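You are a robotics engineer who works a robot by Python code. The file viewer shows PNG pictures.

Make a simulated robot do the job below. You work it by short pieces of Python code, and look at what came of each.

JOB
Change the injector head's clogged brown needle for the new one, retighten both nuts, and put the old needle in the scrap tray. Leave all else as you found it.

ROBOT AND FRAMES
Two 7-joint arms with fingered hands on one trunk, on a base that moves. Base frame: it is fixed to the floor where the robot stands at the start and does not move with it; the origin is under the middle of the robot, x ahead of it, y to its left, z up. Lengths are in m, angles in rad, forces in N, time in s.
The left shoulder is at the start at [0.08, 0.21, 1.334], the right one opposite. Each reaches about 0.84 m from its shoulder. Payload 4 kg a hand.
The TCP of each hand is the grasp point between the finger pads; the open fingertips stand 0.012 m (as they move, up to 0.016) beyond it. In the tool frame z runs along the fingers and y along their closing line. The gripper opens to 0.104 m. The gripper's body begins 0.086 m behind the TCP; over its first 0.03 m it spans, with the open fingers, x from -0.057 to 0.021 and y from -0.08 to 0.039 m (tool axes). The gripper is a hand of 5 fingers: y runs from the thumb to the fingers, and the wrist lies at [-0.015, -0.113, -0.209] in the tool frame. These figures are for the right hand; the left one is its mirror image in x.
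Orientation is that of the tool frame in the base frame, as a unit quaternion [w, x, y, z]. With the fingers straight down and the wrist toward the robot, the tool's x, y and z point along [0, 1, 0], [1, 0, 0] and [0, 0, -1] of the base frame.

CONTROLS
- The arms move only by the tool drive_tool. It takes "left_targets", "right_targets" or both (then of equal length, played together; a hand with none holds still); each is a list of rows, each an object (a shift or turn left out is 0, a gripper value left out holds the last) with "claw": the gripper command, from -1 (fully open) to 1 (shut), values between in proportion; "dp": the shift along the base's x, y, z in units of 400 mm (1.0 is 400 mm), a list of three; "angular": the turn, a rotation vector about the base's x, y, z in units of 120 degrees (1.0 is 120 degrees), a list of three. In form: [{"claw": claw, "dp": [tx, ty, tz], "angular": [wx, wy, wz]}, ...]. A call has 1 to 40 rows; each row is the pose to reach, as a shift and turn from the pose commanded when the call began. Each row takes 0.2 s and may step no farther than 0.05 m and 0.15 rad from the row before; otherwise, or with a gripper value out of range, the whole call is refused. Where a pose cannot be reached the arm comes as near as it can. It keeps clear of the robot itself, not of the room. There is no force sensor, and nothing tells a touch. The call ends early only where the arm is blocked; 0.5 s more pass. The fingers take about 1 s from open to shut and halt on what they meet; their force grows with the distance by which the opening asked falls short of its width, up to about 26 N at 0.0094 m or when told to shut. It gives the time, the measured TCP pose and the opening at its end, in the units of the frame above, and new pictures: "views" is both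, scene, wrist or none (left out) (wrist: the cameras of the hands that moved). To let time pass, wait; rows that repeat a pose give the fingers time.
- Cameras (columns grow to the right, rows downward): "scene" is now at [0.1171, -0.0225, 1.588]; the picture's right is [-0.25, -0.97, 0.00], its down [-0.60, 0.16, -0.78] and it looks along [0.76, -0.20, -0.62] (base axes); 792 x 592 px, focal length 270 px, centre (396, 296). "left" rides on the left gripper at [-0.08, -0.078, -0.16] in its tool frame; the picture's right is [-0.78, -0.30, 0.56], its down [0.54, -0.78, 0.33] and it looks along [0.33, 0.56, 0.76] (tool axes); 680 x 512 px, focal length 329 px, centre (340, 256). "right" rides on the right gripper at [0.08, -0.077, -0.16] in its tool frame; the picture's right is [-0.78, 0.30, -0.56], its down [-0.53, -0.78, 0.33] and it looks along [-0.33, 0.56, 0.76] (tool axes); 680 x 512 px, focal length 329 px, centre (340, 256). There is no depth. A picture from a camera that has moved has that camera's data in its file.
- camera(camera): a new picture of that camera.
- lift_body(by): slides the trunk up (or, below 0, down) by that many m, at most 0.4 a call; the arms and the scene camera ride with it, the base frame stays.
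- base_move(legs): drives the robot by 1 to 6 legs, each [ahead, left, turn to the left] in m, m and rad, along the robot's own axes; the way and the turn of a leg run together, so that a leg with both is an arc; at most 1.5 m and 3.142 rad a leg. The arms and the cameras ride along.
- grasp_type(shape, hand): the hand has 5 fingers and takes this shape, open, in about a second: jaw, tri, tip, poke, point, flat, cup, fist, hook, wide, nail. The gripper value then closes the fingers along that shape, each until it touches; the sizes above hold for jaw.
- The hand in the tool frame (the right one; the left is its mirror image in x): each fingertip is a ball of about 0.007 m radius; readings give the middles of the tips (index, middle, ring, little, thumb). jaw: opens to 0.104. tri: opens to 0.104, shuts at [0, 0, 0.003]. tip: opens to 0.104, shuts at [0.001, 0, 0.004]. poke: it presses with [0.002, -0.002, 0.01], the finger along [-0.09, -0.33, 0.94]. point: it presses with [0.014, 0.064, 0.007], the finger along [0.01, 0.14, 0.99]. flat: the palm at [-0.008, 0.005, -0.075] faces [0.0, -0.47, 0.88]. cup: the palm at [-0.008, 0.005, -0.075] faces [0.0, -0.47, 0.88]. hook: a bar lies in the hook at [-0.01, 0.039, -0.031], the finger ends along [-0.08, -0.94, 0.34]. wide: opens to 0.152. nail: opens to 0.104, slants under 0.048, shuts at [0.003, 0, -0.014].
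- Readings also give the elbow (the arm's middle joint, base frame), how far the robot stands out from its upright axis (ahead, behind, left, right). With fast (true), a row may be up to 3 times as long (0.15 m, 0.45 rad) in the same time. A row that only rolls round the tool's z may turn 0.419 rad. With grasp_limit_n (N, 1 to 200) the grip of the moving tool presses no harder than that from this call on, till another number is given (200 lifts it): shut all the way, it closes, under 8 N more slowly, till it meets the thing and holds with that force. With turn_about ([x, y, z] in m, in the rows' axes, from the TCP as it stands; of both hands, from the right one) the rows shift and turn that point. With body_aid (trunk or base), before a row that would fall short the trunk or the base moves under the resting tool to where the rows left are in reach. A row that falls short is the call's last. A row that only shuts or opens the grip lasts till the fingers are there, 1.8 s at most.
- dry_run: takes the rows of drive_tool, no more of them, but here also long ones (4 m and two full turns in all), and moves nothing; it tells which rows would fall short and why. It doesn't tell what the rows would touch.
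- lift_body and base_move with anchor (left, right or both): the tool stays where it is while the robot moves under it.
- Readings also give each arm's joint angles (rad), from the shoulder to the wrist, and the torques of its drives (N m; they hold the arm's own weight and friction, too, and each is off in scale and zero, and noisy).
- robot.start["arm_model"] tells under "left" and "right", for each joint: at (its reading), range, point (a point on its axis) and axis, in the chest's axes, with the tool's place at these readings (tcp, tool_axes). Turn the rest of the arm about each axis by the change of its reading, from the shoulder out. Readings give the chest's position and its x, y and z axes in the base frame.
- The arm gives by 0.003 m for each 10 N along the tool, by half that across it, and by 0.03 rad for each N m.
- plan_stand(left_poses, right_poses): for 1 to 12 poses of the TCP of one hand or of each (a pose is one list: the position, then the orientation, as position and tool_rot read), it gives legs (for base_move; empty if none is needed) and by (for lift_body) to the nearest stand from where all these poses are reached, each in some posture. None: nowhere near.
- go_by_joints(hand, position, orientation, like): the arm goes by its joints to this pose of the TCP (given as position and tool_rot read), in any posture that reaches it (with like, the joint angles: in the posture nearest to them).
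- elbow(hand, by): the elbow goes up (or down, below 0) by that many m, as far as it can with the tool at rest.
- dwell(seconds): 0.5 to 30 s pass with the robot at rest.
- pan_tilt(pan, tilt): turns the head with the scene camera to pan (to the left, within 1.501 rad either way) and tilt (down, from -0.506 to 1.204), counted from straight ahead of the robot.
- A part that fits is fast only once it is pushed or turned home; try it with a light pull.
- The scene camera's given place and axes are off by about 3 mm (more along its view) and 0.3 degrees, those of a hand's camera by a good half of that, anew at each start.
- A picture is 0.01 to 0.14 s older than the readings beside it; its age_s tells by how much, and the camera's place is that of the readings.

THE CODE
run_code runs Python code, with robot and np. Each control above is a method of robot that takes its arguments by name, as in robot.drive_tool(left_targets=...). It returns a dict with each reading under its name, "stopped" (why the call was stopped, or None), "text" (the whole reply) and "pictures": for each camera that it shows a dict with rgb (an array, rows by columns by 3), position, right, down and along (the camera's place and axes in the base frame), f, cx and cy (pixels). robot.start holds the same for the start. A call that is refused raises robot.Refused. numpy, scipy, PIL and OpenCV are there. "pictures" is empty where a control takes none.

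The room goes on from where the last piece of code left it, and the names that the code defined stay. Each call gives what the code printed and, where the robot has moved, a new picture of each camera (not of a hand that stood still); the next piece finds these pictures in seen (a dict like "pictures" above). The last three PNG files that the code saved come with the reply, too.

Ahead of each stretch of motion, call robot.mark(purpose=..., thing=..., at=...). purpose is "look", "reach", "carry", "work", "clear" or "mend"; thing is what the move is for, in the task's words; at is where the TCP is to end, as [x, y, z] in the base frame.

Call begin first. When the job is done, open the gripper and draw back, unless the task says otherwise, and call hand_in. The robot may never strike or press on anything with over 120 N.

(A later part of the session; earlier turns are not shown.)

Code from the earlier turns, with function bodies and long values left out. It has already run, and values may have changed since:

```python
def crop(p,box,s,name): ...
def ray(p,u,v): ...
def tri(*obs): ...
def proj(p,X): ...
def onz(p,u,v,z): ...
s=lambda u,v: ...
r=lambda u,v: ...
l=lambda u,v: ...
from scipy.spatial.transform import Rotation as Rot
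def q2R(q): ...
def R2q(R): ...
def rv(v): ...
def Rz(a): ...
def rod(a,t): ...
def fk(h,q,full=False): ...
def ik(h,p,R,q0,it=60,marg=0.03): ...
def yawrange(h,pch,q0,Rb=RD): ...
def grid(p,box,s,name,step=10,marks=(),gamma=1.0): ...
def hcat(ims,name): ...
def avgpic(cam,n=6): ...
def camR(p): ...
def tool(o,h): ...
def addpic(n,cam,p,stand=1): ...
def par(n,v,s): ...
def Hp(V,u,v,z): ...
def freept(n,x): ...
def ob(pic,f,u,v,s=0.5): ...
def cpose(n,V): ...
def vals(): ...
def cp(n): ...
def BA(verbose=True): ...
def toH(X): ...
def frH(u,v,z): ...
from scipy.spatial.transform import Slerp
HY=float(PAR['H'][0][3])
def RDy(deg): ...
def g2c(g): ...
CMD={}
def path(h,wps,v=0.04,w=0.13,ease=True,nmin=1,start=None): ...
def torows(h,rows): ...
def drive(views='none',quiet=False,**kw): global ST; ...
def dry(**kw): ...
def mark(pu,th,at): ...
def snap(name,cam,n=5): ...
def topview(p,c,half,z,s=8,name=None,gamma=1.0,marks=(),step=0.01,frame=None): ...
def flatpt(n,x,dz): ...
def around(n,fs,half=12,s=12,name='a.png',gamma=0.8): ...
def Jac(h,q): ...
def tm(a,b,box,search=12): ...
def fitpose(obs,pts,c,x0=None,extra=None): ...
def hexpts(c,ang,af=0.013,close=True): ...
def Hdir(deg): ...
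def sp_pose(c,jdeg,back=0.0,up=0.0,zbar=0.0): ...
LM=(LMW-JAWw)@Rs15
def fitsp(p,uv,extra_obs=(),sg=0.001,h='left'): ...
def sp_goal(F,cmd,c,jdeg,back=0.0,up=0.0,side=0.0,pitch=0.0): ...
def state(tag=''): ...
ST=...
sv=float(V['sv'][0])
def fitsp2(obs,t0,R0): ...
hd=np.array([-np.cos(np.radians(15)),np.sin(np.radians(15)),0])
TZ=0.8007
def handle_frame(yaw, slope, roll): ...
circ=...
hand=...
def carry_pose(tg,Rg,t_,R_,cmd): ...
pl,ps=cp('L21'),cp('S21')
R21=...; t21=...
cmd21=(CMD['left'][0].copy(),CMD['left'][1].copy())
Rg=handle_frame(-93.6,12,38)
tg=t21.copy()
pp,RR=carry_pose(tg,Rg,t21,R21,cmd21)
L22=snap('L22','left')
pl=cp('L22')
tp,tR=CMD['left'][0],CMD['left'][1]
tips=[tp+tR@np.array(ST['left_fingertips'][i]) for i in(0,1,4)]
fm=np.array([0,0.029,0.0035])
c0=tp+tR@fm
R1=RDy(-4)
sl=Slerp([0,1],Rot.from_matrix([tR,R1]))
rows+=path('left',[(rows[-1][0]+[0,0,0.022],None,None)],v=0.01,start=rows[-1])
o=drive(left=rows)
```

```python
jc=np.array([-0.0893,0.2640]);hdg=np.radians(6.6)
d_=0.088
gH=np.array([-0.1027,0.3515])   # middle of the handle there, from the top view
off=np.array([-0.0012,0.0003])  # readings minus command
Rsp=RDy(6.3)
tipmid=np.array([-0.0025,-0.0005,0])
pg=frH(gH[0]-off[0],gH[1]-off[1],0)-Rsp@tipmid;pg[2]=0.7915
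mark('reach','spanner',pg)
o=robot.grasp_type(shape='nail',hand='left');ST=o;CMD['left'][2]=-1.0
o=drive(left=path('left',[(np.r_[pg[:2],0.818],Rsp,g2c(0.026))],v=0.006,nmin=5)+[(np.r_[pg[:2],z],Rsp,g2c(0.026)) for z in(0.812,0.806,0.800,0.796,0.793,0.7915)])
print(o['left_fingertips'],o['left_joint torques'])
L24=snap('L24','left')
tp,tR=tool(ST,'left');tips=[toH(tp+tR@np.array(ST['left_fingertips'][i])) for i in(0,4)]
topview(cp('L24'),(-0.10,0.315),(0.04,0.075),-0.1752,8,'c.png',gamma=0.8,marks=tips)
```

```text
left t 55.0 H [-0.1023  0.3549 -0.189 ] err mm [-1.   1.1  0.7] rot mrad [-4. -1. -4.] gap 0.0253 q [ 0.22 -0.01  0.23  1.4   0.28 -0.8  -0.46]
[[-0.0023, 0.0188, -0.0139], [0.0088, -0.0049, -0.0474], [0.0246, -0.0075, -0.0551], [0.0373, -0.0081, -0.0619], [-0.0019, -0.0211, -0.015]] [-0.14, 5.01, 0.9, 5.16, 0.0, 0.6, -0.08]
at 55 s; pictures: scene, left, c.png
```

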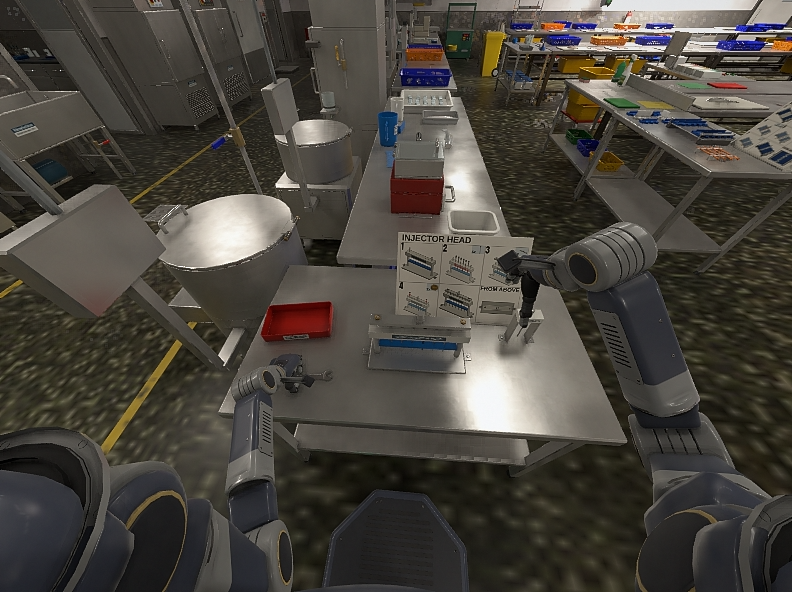

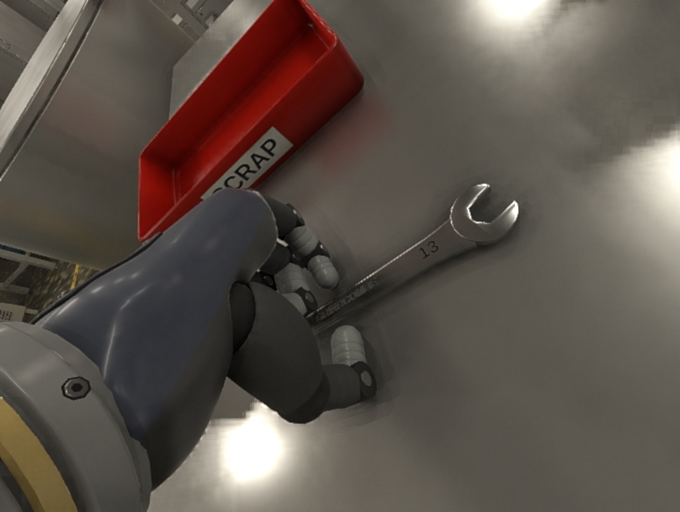

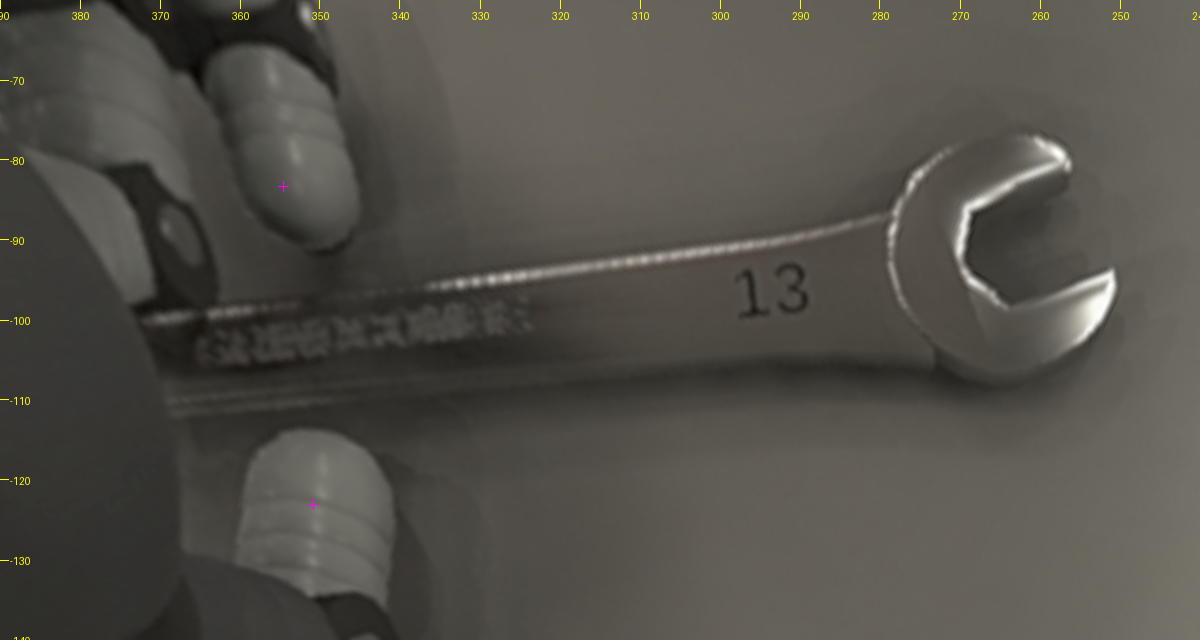

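```python
o=drive(left=path('left',[(None,None,1.0)],nmin=1)*4,grasp_limit_n=200)
print(o['left_fingertips'],o['left_joint torques'])
L25=snap('L25','left')
mark('carry','spanner',CMD['left'][0]+[0,0,0.018])
o=drive(left=path('left',[(CMD['left'][0]+[0,0,0.018],None,None)],v=0.005))
print(o['left_fingertips'],o['left_joint torques'])
L26=snap('L26','left')
hcat([grid(L25,(290,170,530,370),3,None,20,gamma=0.7),grid(L26,(290,170,530,370),3,None,20,gamma=0.7)],'a.png')
```

```text
left t 56.3 H [-0.1018  0.3542 -0.1871] err mm [-0.6  0.5  2.6] rot mrad [-4. -1. -4.] gap 0.0094 q [ 0.22 -0.01  0.23  1.41  0.28 -0.8  -0.46]
[[-0.0026, 0.0105, -0.0135], [0.0088, -0.0041, -0.0492], [0.0253, -0.0064, -0.0566], [0.0365, -0.0084, -0.0635], [-0.003, -0.0123, -0.0166]] [-0.27, 3.59, 0.71, 5.15, -0.08, 0.35, -0.01]
left t 57.8 H [-0.1028  0.3532 -0.1713] err mm [-1.5 -0.5  0.4] rot mrad [-4.  2. -4.] gap 0.0049 q [ 0.22 -0.01  0.23  1.47  0.26 -0.85 -0.44]
[[-0.0038, 0.0074, -0.0136], [0.0079, -0.004, -0.052], [0.025, -0.0058, -0.0606], [0.0354, -0.0065, -0.0655], [-0.0021, -0.0134, -0.0136]] [-0.8, 5.78, 0.06, 6.19, 0.17, 0.65, 0.0]
at 58 s; pictures: scene, left, a.png
```

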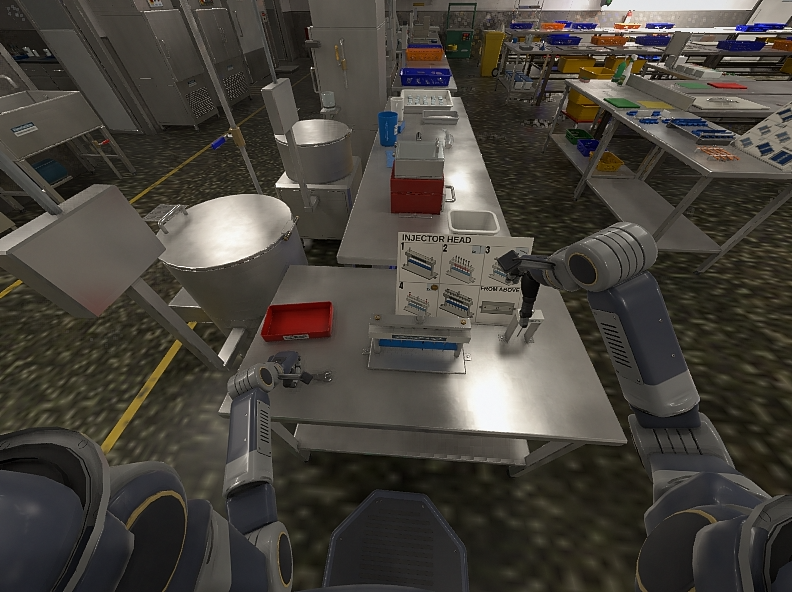

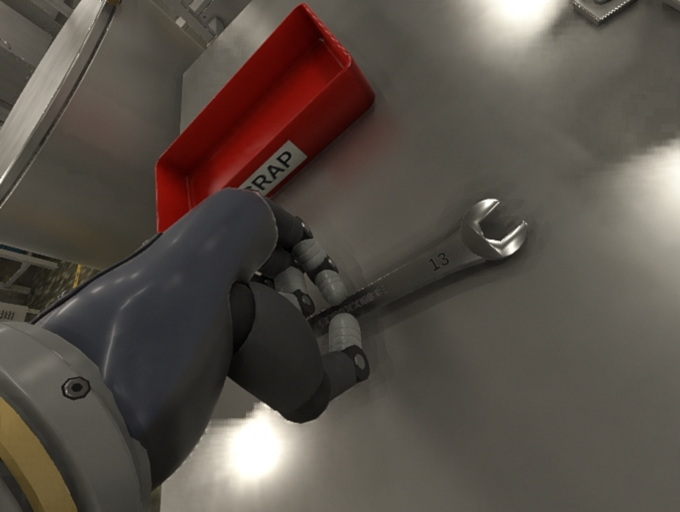

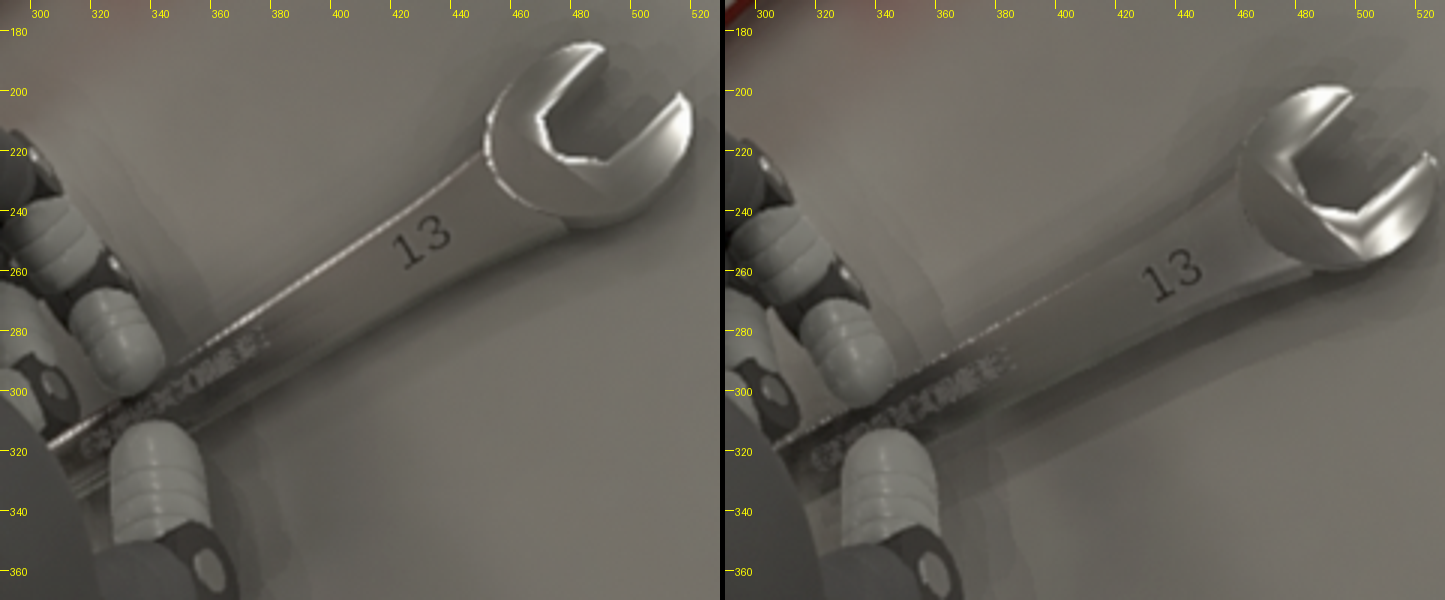

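```python
S26=snap('S26','scene',3)
grid(L26,(420,185,540,280),10,'a.png',10,gamma=0.7)
pl=cp('L26');tp,tR=tool(ST,'left')
uv={0:(499,201.7),1:(523.7,221),2:(436,269.7),3:(478.5,222.5),4:(501,241),6:(486,259.3)}
t0=frH(-0.0905,0.263,0);t0[2]=0.805
t,R=fitsp2([(pl,LM[i],q) for i,q in uv.items()],t0,handle_frame(-84,5,0))
print(Rot.from_matrix(Rz(-HY)@R@Rz(np.radians(-15))).as_euler('ZYX',degrees=True),'lowest',t[2]+(circ@R.T)[:,2].min()-TZ)
for d_ in(0.088,):
    X=t+R@(hd*d_+[0,0,0.003]);print(d_,X[2]-TZ,tR.T@(X-tp),proj(pl,X).round(0))
```

```text
jaw at [ -90.7  262.7 -180.1] ypr [-70.1  -3.   20.4] res [-0.2 -0.3 -0.6 -0.9 -0.5 -0.9  0.8  0.7 -0.5  0.4  1.   0.9]
[-84.1525   2.2209  20.4714] lowest -0.004757071962392501
0.088 0.006598570331342479 [-0.0034  0.0018  0.0026] [353. 308.]
at 58 s; pictures: a.png
```

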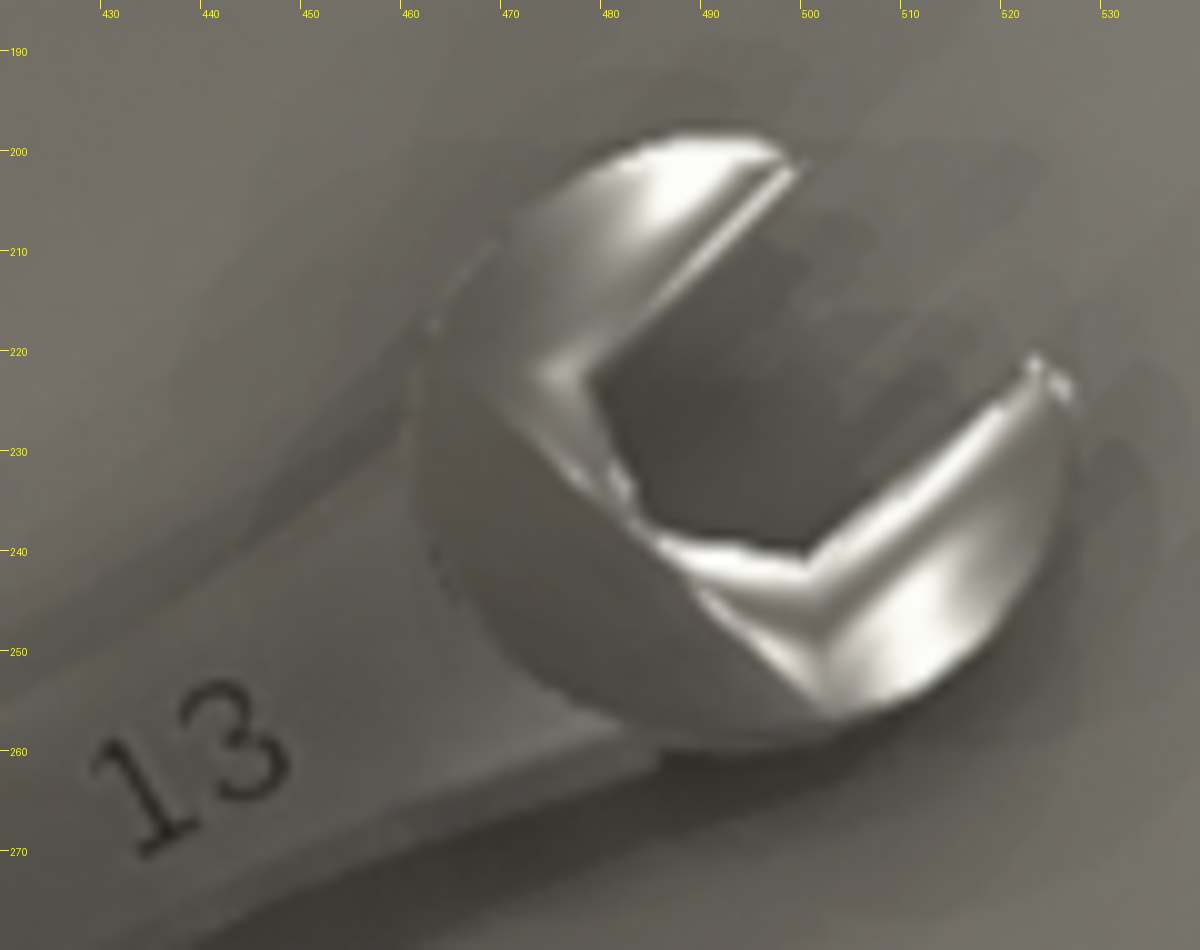

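```python
CH=np.array([0.412,-0.1155,1.334]);CHR=Rz(0.2873)
def tochest(p,R,dz=0): return CHR.T@(p-CH-[0,0,dz]),CHR.T@R
def RTU(head):  # thumb up: tool y down, tool z horizontal at this heading
    z=Hdir(head);y=np.array([0,0,-1.]);return np.array([np.cross(y,z),y,z]).T
def follow(h,q,poses,dz=0,verbose=True):
    out=[]
    for p_,R_ in poses:
        q,e=ik(h,*tochest(p_,R_,dz),q,100);out.append((q.copy(),e))
        if verbose: print(toH(p_).round(3),q.round(2),round(e,4),'elbow',fk(h,q,True)[2][3].round(2))
    return out
qn=np.array(ST['left_joint angles'])
pa=frH(-0.22,0.286,0);pa[2]=0.80
pb=frH(-0.238,0.29,0);pb[2]=0.803
for head in(-75,-45,-20):
    print('heading',head)
    rows=path('left',[(pa,RDy(75),None),(pb+[0,0,0.05],RTU(head),None),(pb,None,None)],v=0.04,w=0.14)
    out=follow('left',qn,[(a,b) for a,b,_ in rows],verbose=False)
    print(max(e for _,e in out),out[-1][0].round(2))
    dry(left=[(pa,RDy(75),1),(pb+[0,0,0.05],RTU(head),1),(pb,RTU(head),1)])
    q=out[-1][0]
    delta=head+105
    for c in(sv,-sv):
        print(' nut',c)
        follow('left',q,[(frH(0,c,0.003)-0.107*Hdir(psi),RTU(psi-90+delta)) for psi in(-45,-15,15,45)])
```

```text
heading -75
0.00010313776779444995 [ 0.77  0.13  0.3   0.98  0.59 -1.79  0.72]
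every row is in reach
left fingertips at the last pose, as now bent (base frame): [[0.626, 0.237, 0.797], [0.597, 0.262, 0.808], [0.578, 0.26, 0.81], [0.565, 0.259, 0.811], [0.625, 0.235, 0.817]]
 nut 0.11463813690451678
[-0.076  0.19   0.003] [ 0.49  0.63 -0.27  0.94  1.01 -1.98  1.22] 0.0 elbow [ 0.22  0.29 -0.25]
[-0.103  0.142  0.003] [ 0.5   0.13 -0.18  1.59  0.96 -1.69  1.66] 0.0 elbow [ 0.09  0.22 -0.3 ]
[-0.103  0.087  0.003] [ 0.36 -0.25 -0.35  1.91  0.64 -1.06  2.17] 0.0 elbow [-0.01  0.18 -0.29]
[-0.076  0.039  0.003] [ 0.96 -0.56 -1.17  1.79 -0.37 -0.64  2.97] 0.0001 elbow [-0.03  0.08 -0.25]
 nut -0.11463813690451678
[-0.076 -0.039  0.003] [ 0.    0.56 -0.29  1.05  1.08 -1.59  1.59] 0.0 elbow [ 0.22  0.22 -0.26]
[-0.103 -0.087  0.003] [-0.13  0.17 -0.32  1.55  0.78 -1.12  2.17] 0.0 elbow [ 0.11  0.21 -0.3 ]
[-0.103 -0.142  0.003] [-1.73  0.27  1.06  1.55 -0.1  -0.77  2.97] 0.0 elbow [ 0.05  0.14 -0.29]
[-0.076 -0.19   0.003] [-1.45  1.5   2.54  1.08 -1.1   0.32  2.38] 0.0001 elbow [ 0.1  -0.09 -0.  ]
heading -45
0.00010899591718808782 [ 0.75 -0.2   0.33  1.25  0.93 -1.5   0.99]
every row is in reach
left fingertips at the last pose, as now bent (base frame): [[0.62, 0.233, 0.797], [0.581, 0.24, 0.808], [0.566, 0.228, 0.81], [0.556, 0.221, 0.811], [0.62, 0.231, 0.817]]
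 nut 0.11463813690451678
[-0.076  0.19   0.003] [ 0.48  0.27 -0.05  1.43  0.95 -1.77  1.58] 0.0001 elbow [ 0.13  0.24 -0.29]
[-0.103  0.142  0.003] [ 0.36 -0.23 -0.13  1.9   0.78 -1.2   2.02] 0.0 elbow [-0.    0.18 -0.29]
[-0.103  0.087  0.003] [ 0.61 -0.51 -0.82  1.93 -0.22 -0.66  2.96] 0.0 elbow [-0.06  0.13 -0.26]
[-0.076  0.039  0.003] [ 1.37 -1.12 -0.98  1.63 -0.78 -0.12  2.97] 0.0512 elbow [ 0.01 -0.06 -0.12]
 nut -0.11463813690451678
[-0.076 -0.039  0.003] [ 0.33  0.25 -0.69  1.51  0.93 -1.16  2.1 ] 0.0 elbow [ 0.13  0.24 -0.29]
[-0.103 -0.087  0.003] [ 1.09 -0.12 -1.72  1.69  0.06 -0.8   2.92] 0.0 elbow [ 0.04  0.19 -0.3 ]
[-0.103 -0.142  0.003] [ 1.27 -1.12 -1.17  1.4  -0.97 -0.2   2.97] 0.0235 elbow [-0.02 -0.04 -0.12]
[-0.076 -0.19   0.003] [ 1.79 -1.12 -1.76  0.3   0.88  1.14  1.73] 0.0 elbow [ 0.12 -0.06 -0.13]
heading -20
0.00010272848878385853 [ 0.67 -0.48  0.24  1.41  1.27 -1.02  1.16]
every row is in reach
left fingertips at the last pose, as now bent (base frame): [[0.616, 0.227, 0.797], [0.579, 0.217, 0.808], [0.57, 0.2, 0.81], [0.564, 0.19, 0.811], [0.617, 0.225, 0.817]]
 nut 0.11463813690451678
[-0.076  0.19   0.003] [ 0.42 -0.03 -0.02  1.74  0.88 -1.41  1.88] 0.0 elbow [ 0.05  0.2  -0.3 ]
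[-0.103  0.142  0.003] [ 0.39 -0.44 -0.42  2.    0.24 -0.75  2.61] 0.0 elbow [-0.06  0.16 -0.26]
[-0.103  0.087  0.003] [ 1.25 -1.12 -0.93  1.78 -0.77 -0.19  2.97] 0.0125 elbow [-0.03 -0.05 -0.12]
[-0.076  0.039  0.003] [ 1.56 -1.12 -1.32  1.12  0.85  0.92  1.61] 0.0 elbow [ 0.05 -0.06 -0.13]
 nut -0.11463813690451678
[-0.076 -0.039  0.003] [ 0.9   0.11 -1.47  1.7   0.41 -0.83  2.77] 0.0 elbow [ 0.08  0.25 -0.3 ]
[-0.103 -0.087  0.003] [ 1.12 -0.9  -1.27  1.57 -0.74 -0.42  2.97] 0.0 elbow [-0.04  0.   -0.18]
[-0.103 -0.142  0.003] [ 1.43 -1.12 -1.4   0.91  0.81  0.81  1.51] 0.0001 elbow [ 0.02 -0.06 -0.13]
[-0.076 -0.19   0.003] [ 1.84 -1.12 -2.18  0.06  1.26  1.49  2.1 ] 0.0849 elbow [ 0.13 -0.05 -0.14]
at 58 s; pictures: scene
```

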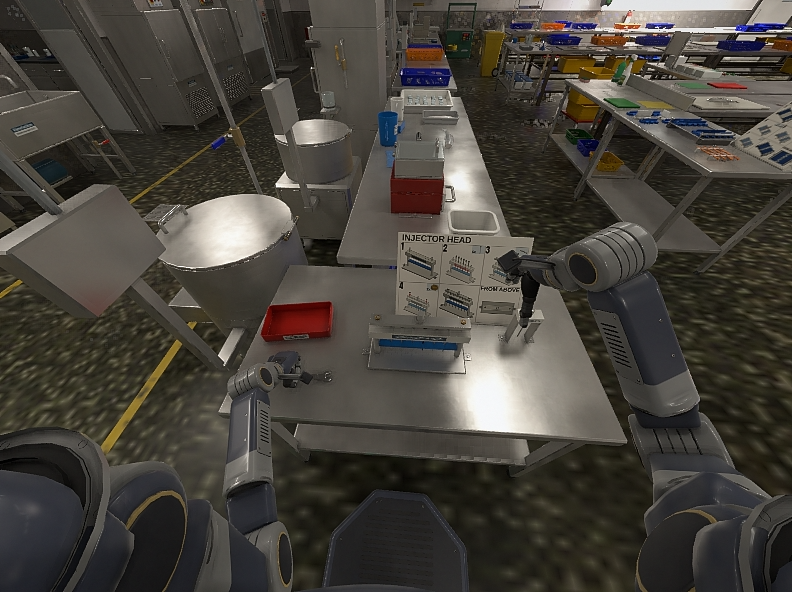

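```python
print([toH(onz(cp('L23'),u,v,TZ)) for u,v in[(492,511),(679,440)]],toH(onz(cp('L12'),372,443.5,TZ)),toH(onz(cp('L12'),679,355,TZ)))
j0=frH(-0.0905,0.263,0);j1=frH(-0.1300,0.263,0)
p0,R0=CMD['left'][0].copy(),CMD['left'][1].copy();p0[2]=0.7985
wps=[(p0,R0,None)]
for s_ in np.linspace(0,1,9)[1:]:
    D=Rz(np.radians(79)*s_);pk=j0+(j1-j0)*s_+D@(p0-j0);pk[2]=0.7985;wps.append((pk,D@R0,None))
pk=wps[-1][0].copy();pk[2]=0.797;wps.append((pk,None,None))
rows=path('left',wps[:1],v=0.005)
rows+=path('left',wps[1:],v=0.012,w=0.11,start=rows[-1])
print(len(rows),toH(pk));dry(left=rows)
mark('mend','spanner',pk)
o=drive(left=rows)
print(o['left_fingertips'],o['left_joint torques'])
L27=snap('L27','left')
topview(cp('L27'),(-0.18,0.265),(0.075,0.04),-0.1752,7,'c.png',gamma=0.8,marks=[toH(tool(ST,'left')[0]),[[-0.2155,0.2],[-0.2155,0.31]]])
```

```text
[array([-0.2146,  0.3576, -0.1805]), array([-0.2157,  0.2767, -0.1805])] [-0.2146  0.5434 -0.1805] [-0.2139  0.424  -0.1805]
19 [-0.2211  0.2697 -0.1842]
every row is in reach
left fingertips at the last pose, as now bent (base frame): [[0.656, 0.216, 0.813], [0.646, 0.203, 0.85], [0.63, 0.197, 0.858], [0.619, 0.194, 0.864], [0.658, 0.196, 0.812]]
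left t 62.8 H [-0.2224  0.2699 -0.1845] err mm [-1.3  0.2 -0.3] rot mrad [ 4. -3. -3.] gap 0.0 q [ 0.25 -0.17 -0.5   1.54 -0.72 -1.53  1.83]
[[-0.0031, 0.0054, -0.0135], [0.0075, -0.0027, -0.0592], [0.0251, -0.0041, -0.0648], [0.038, -0.0045, -0.0718], [-0.0033, -0.0074, -0.0162]] [-0.1, 2.73, 0.49, 5.05, -0.88, -0.2, -0.09]
at 63 s; pictures: scene, left, c.png
```

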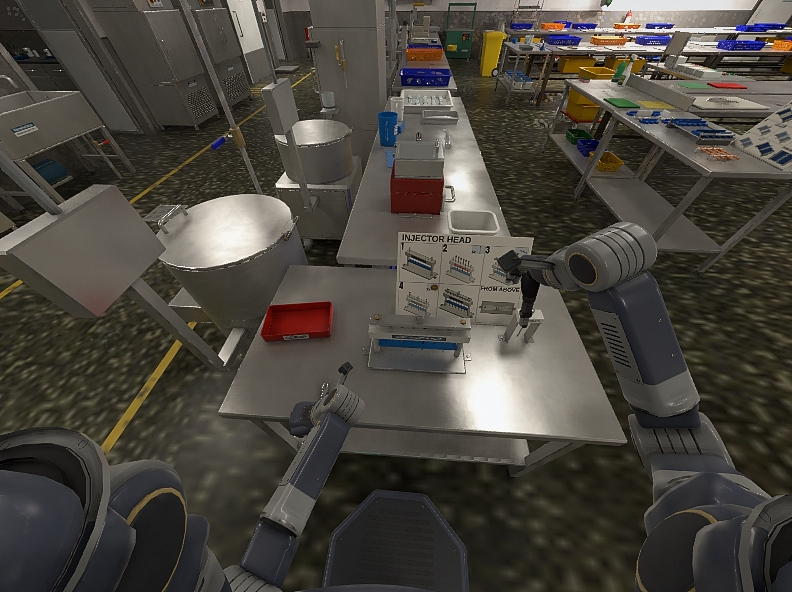

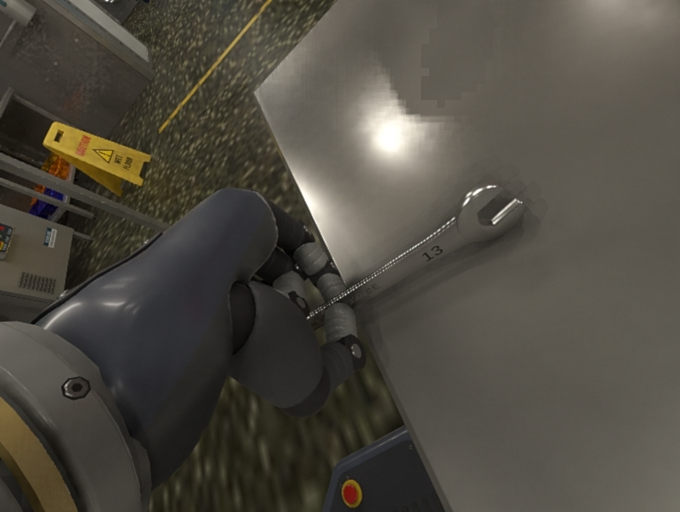

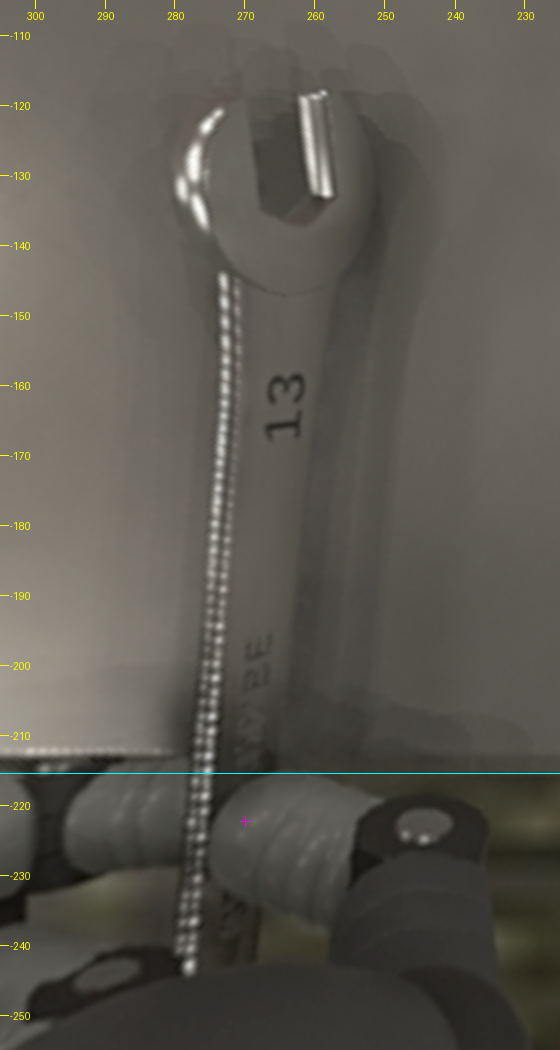

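```python
S27=snap('S27','scene',3)
hcat([grid(L27,(410,175,535,275),7,None,10,gamma=0.6),grid(L27,(295,255,385,365),6,None,10,gamma=0.6)],'a.png')
grid(S27,(285,370,350,445),12,'b.png',10,gamma=0.7)
```

```text
at 63 s; pictures: a.png, b.png
```

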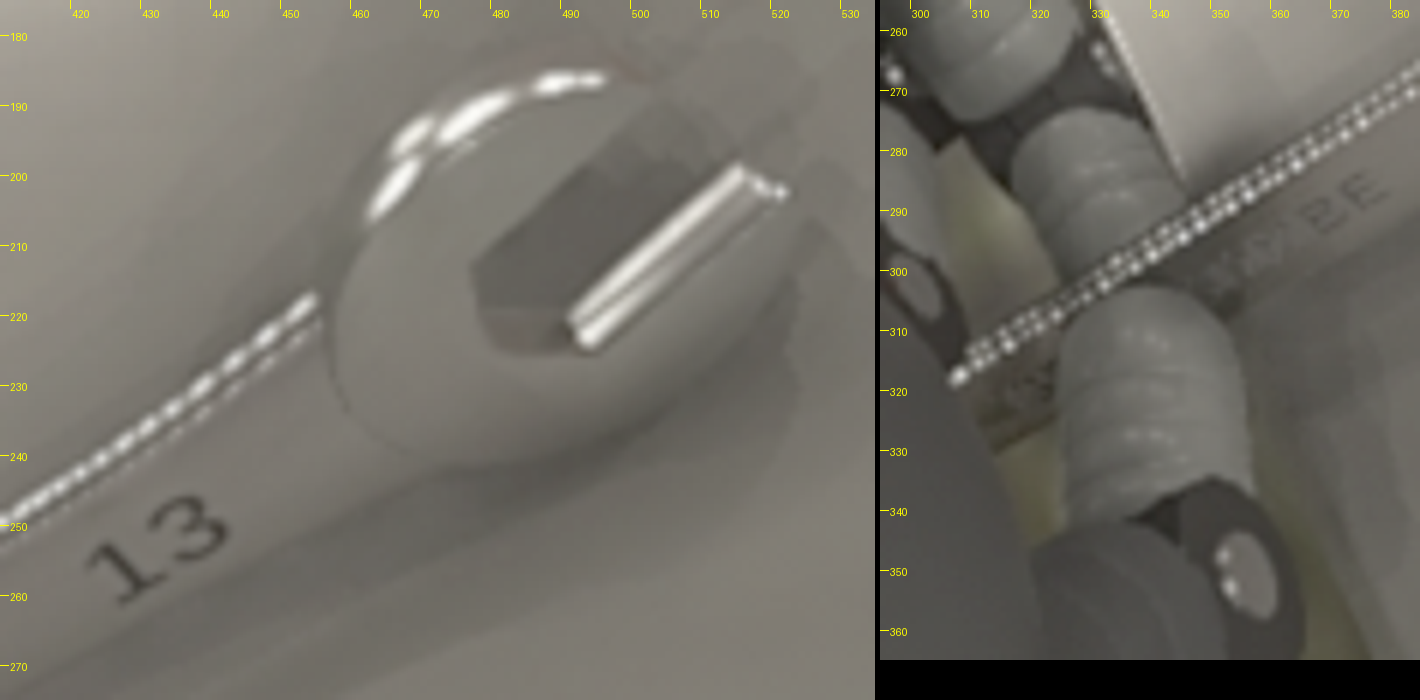

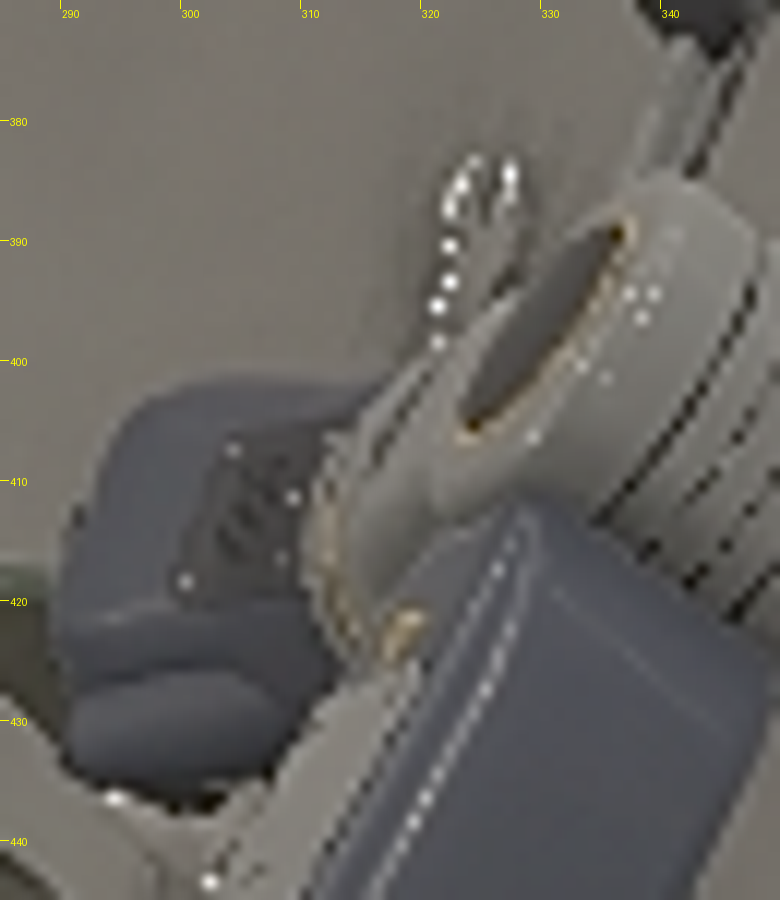

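```python
pl,ps=cp('L27'),cp('S27');tp,tR=tool(ST,'left')
uv={0:(501,189),1:(521.5,202.5),2:(427.5,260),3:(477,213.3),4:(494,225),5:(456,221),6:(473,243.5)}
t0=frH(-0.130,0.263,0);t0[2]=0.812
t27,R27=fitsp2([(pl,LM[i],q) for i,q in uv.items()]+[(ps,LM[0],(324.8,383.3)),(ps,LM[1],(327.8,383.8))],t0,handle_frame(-5,0,60))
print(Rot.from_matrix(Rz(-HY)@R27@Rz(np.radians(-15))).as_euler('ZYX',degrees=True),'lowest',t27[2]+(circ@R27.T)[:,2].min()-TZ)
for d_ in(0.067,0.088,0.147):
    X=t27+R27@(hd*d_+[0,0,0.003]);print(d_,toH(X),X[2]-TZ,tR.T@(X-tp),proj(pl,X).round(0))
Hf=R27@Rz(np.radians(-15))
for i in(0,4):print('tip in handle frame',Hf.T@(tp+tR@np.array(ST['left_fingertips'][i])-t27))
```

```text
jaw at [-130.8  264.3 -169.6] ypr [  0.3 -12.5  74. ] res [ 0.5 -1.6 -2.2  0.5 -1.9 -0.8  0.4 -0.2 -0.1  1.5  0.3  2.   3.  -1.5  0.4  0.  -0.1  0.5]
[-3.8167  1.9259 74.4019] lowest -0.0032541503910930025
0.067 [-0.1978  0.266  -0.1665] 0.01398704879613033 [-0.0249 -0.0017 -0.0179] [369. 286.]
0.088 [-0.2187  0.2674 -0.1658] 0.014692807518644324 [-0.0039 -0.0021 -0.0187] [336. 306.]
0.147 [-0.2775  0.2714 -0.1638] 0.016675653453326333 [ 0.055  -0.0032 -0.0208] [257. 355.]
tip in handle frame [-0.0885 -0.003  -0.0057]
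tip in handle frame [-0.0886 -0.0039  0.0074]
at 63 s; pictures: none, as the robot has not moved
```

```python
p0,R0=CMD['left'][0].copy(),CMD['left'][1].copy()
p1=p0+[0,0,-0.0055]
mark('mend','spanner',p1)
rows=[(p0+[0,0,-0.002],R0,1.0),(p0+[0,0,-0.004],R0,1.0),(p1,R0,1.0)]+[(p1+[0,0,dz],R0,g2c(g)) for g,dz in[(0.004,0),(0.007,-0.001),(0.010,-0.002),(0.013,-0.003),(0.017,-0.004),(0.021,-0.004),(0.026,-0.004),(0.032,-0.003),(0.04,0),(0.046,0.004)]]
o=drive(left=rows)
print(o['left_fingertips'],o['left_joint torques'])
L28=snap('L28','left')
topview(cp('L28'),(-0.18,0.27),(0.075,0.04),-0.1752,7,'c.png',gamma=0.8,marks=[toH(tool(ST,'left')[0]),[[-0.2145,0.2],[-0.2145,0.31]]])
```

```text
left t 66.3 H [-0.2226  0.271  -0.1854] err mm [-1.4  1.3  0.3] rot mrad [ 4. -3. -3.] gap 0.0439 q [ 0.25 -0.17 -0.49  1.54 -0.72 -1.53  1.83]
[[-0.0012, 0.0281, -0.0153], [0.0093, -0.0036, -0.0491], [0.0249, -0.0073, -0.0575], [0.0352, -0.0084, -0.0633], [-0.0005, -0.0277, -0.0152]] [-0.09, 2.06, 0.37, 5.65, -0.93, -0.2, -0.05]
at 66 s; pictures: scene, left, c.png
```

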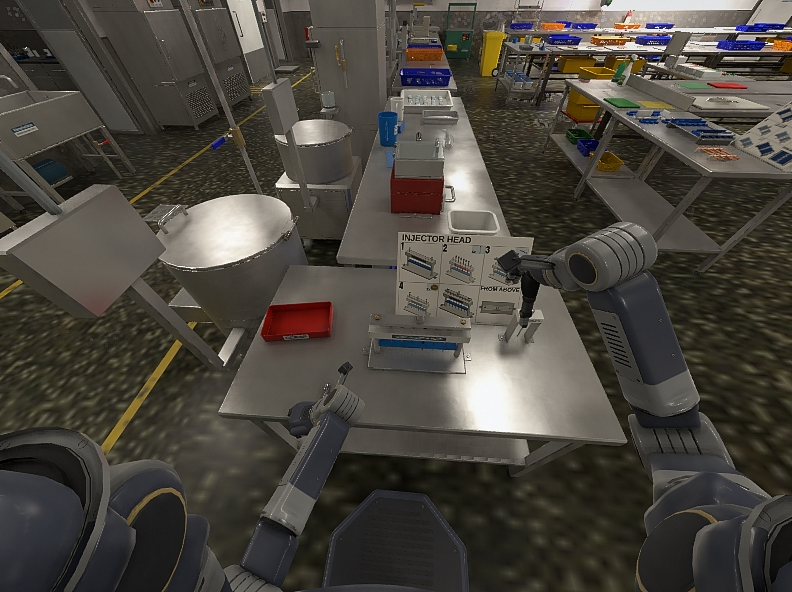

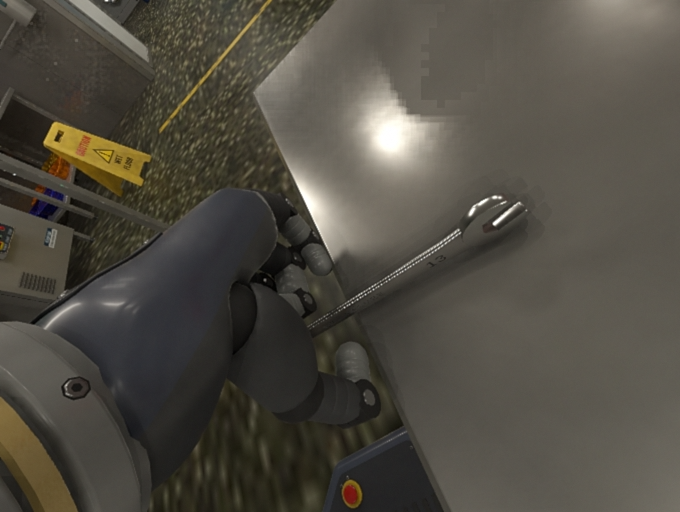

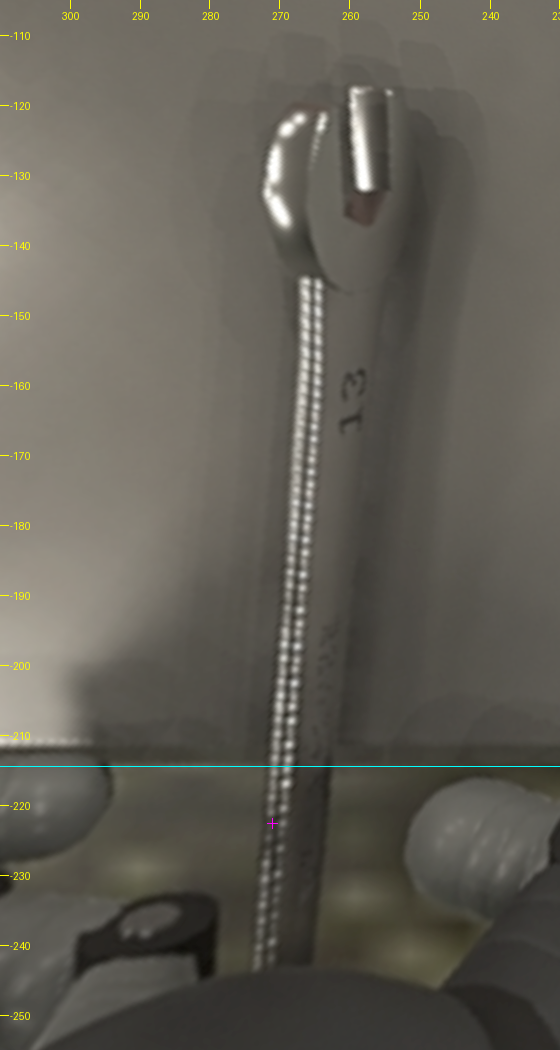

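```python
S28=snap('S28','scene',3)
hcat([grid(L28,(410,180,540,280),6.5,None,10,gamma=0.6),grid(L28,(295,270,385,350),5.5,None,10,gamma=0.6)],'a.png')
pl,ps=cp('L28'),cp('S28')
# model: on edge, jaw rim on the bench, handle edge on the bench edge
Rm=handle_frame(-4,-5.5,90);tm_=frH(-0.1308,0.259,0);tm_[2]=TZ+0.0145
print([proj(pl,tm_+Rm@x).round(1) for x in LM])
grid(S28,(285,370,350,445),12,'b.png',10,gamma=0.7,marks=[proj(ps,tm_+Rm@x) for x in LM])
```

```text
[array([507. , 199.4]), array([524.1, 206.8]), array([430.7, 269. ]), array([482.1, 225.2]), array([498. , 230.8]), array([460.7, 236.4]), array([479.7, 244.3])]
at 66 s; pictures: a.png, b.png
```

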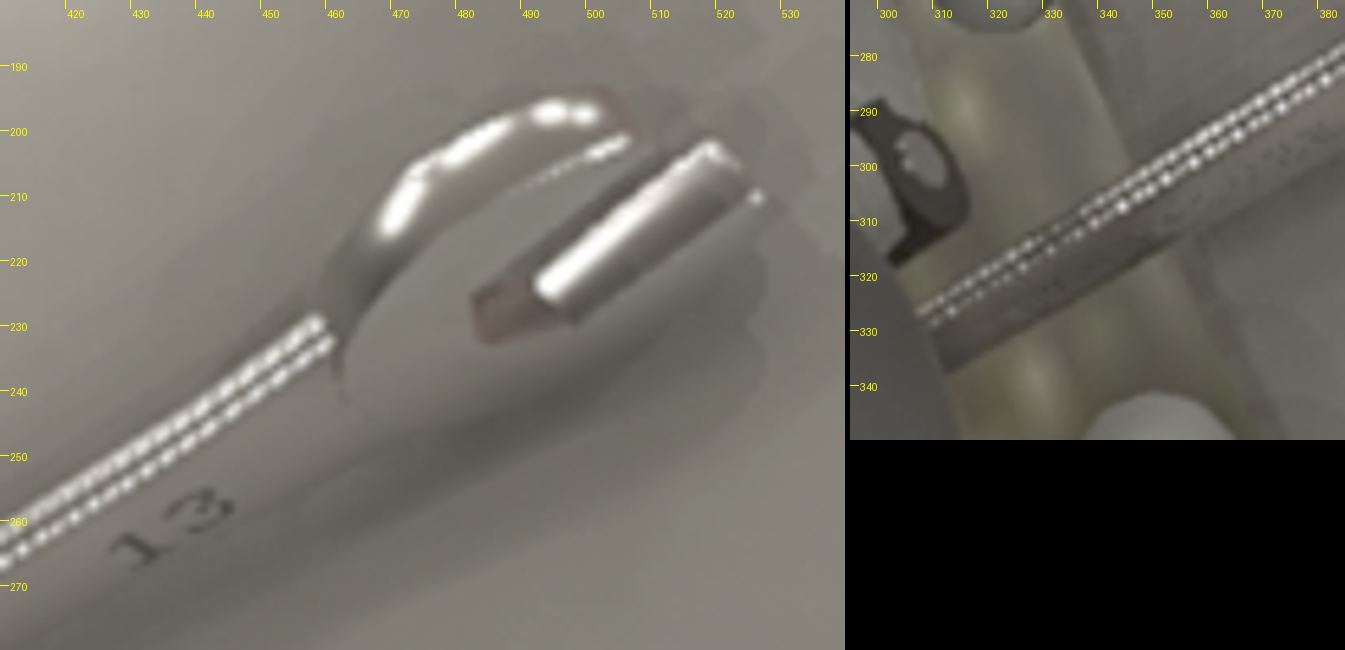

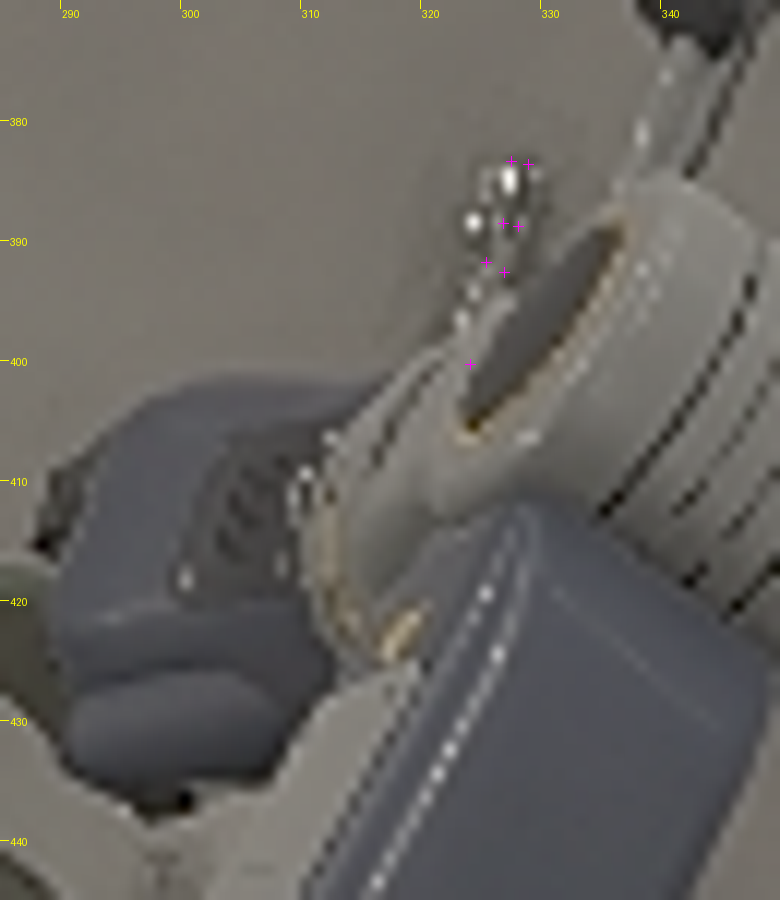

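```python
b=onz(pl,356.5,312.5,TZ);print('bottom at edge',toH(b))
j2=onz(pl,498,230,TZ+0.0145-0.0074);print('I2',toH(j2))
def onplane(p,u,v,P0,n):
    o_,d=ray(p,u,v);return o_+d*((P0-o_)@n)/(d@n)
dirh=(j2+Hdir(86)*0.001-b);dirh[2]=0;dirh/=np.linalg.norm(dirh);print('heading',np.degrees(np.arctan2(dirh[1],dirh[0])-HY))
n=np.cross([0,0,1],dirh)
for uv_ in[(310.5,328.7),(344.5,307.5),(460.5,232.5),(312,338),(356.5,312.5),(473,246)]:
    X=onplane(pl,*uv_,b,n);print(uv_,toH(X),X[2]-TZ)
```

```text
bottom at edge [-0.2139  0.2651 -0.1805]
I2 [-0.1324  0.2537 -0.1734]
heading -7.258814468664872
(310.5, 328.7) [-0.2389  0.2683 -0.1703] 0.010149037258217364
(344.5, 307.5) [-0.2138  0.2651 -0.1681] 0.012431830897780993
(460.5, 232.5) [-0.1458  0.2564 -0.1598] 0.020665424547089195
(312, 338) [-0.2473  0.2694 -0.182 ] -0.0015245917402368914
(356.5, 312.5) [-0.2139  0.2651 -0.1805] 0.0
(473, 246) [-0.1447  0.2562 -0.1776] 0.0029194835585397705
at 66 s; pictures: none, as the robot has not moved
```

```python
y_=Hdir(83.5);z_=np.cos(np.radians(22))*np.array([0,0,-1.])+np.sin(np.radians(22))*Hdir(-6.5)
Rg=np.array([np.cross(y_,z_),y_,z_]).T
pin=frH(-0.241,0.2706,0);pin[2]=TZ+0.0041
off=Rz(HY)@np.array([-0.0013,0.0007,0.0003])
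pg=pin-Rg@np.array([-0.001,0,0.0035])-off
rows=path('left',[(CMD['left'][0]+Rz(HY)@[-0.008,0,0.005],None,None),(pg,Rg,None)],v=0.008,w=0.09)
dry(left=rows)
mark('reach','spanner',pg)
o=drive(left=rows)
o=robot.grasp_type(shape='tip',hand='left');ST=o;CMD['left'][2]=-1.0
o=drive(left=path('left',[(None,None,g2c(0.02))]))
print(o['left_fingertips'],o['left_joint torques'])
L29=snap('L29','left')
tp,tR=tool(ST,'left');pl=cp('L29')
tips=[tp+tR@np.array(ST['left_fingertips'][i]) for i in(0,4)];print([toH(x) for x in tips],toH(pin))
grid(L29,(280,180,540,380),4.5,'a.png',20,gamma=0.65,marks=[proj(pl,x) for x in tips+[pin,pin+[0,0,0.006],pin-[0,0,0.006]]])
```

```text
every row is in reach
left fingertips at the last pose, as now bent (base frame): [[0.623, 0.229, 0.822], [0.608, 0.194, 0.85], [0.591, 0.187, 0.851], [0.579, 0.184, 0.853], [0.634, 0.174, 0.822]]
left t 68.2 H [-0.2428  0.2704 -0.1725] err mm [-0.8  0.2  1.3] rot mrad [ 2. -1.  4.] gap 0.0465 q [ 0.16 -0.51 -0.34  1.7  -0.97 -1.07  2.15]
left t 71.4 H [-0.2424  0.2706 -0.1726] err mm [-0.5  0.4  1.2] rot mrad [ 2. -1.  4.] gap 0.0206 q [ 0.16 -0.51 -0.34  1.7  -0.97 -1.07  2.15]
[[-0.0019, 0.0156, 0.0043], [0.0093, -0.0027, -0.0469], [0.0245, -0.0068, -0.0557], [0.0373, -0.008, -0.0627], [0.0001, -0.0153, 0.0019]] [-0.31, -0.97, 0.05, 5.87, -0.94, -0.06, -0.02]
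[array([-0.2373,  0.2857, -0.1758]), array([-0.2435,  0.2553, -0.1744])] [-0.241   0.2706 -0.1764]
at 71 s; pictures: scene, left, a.png
```

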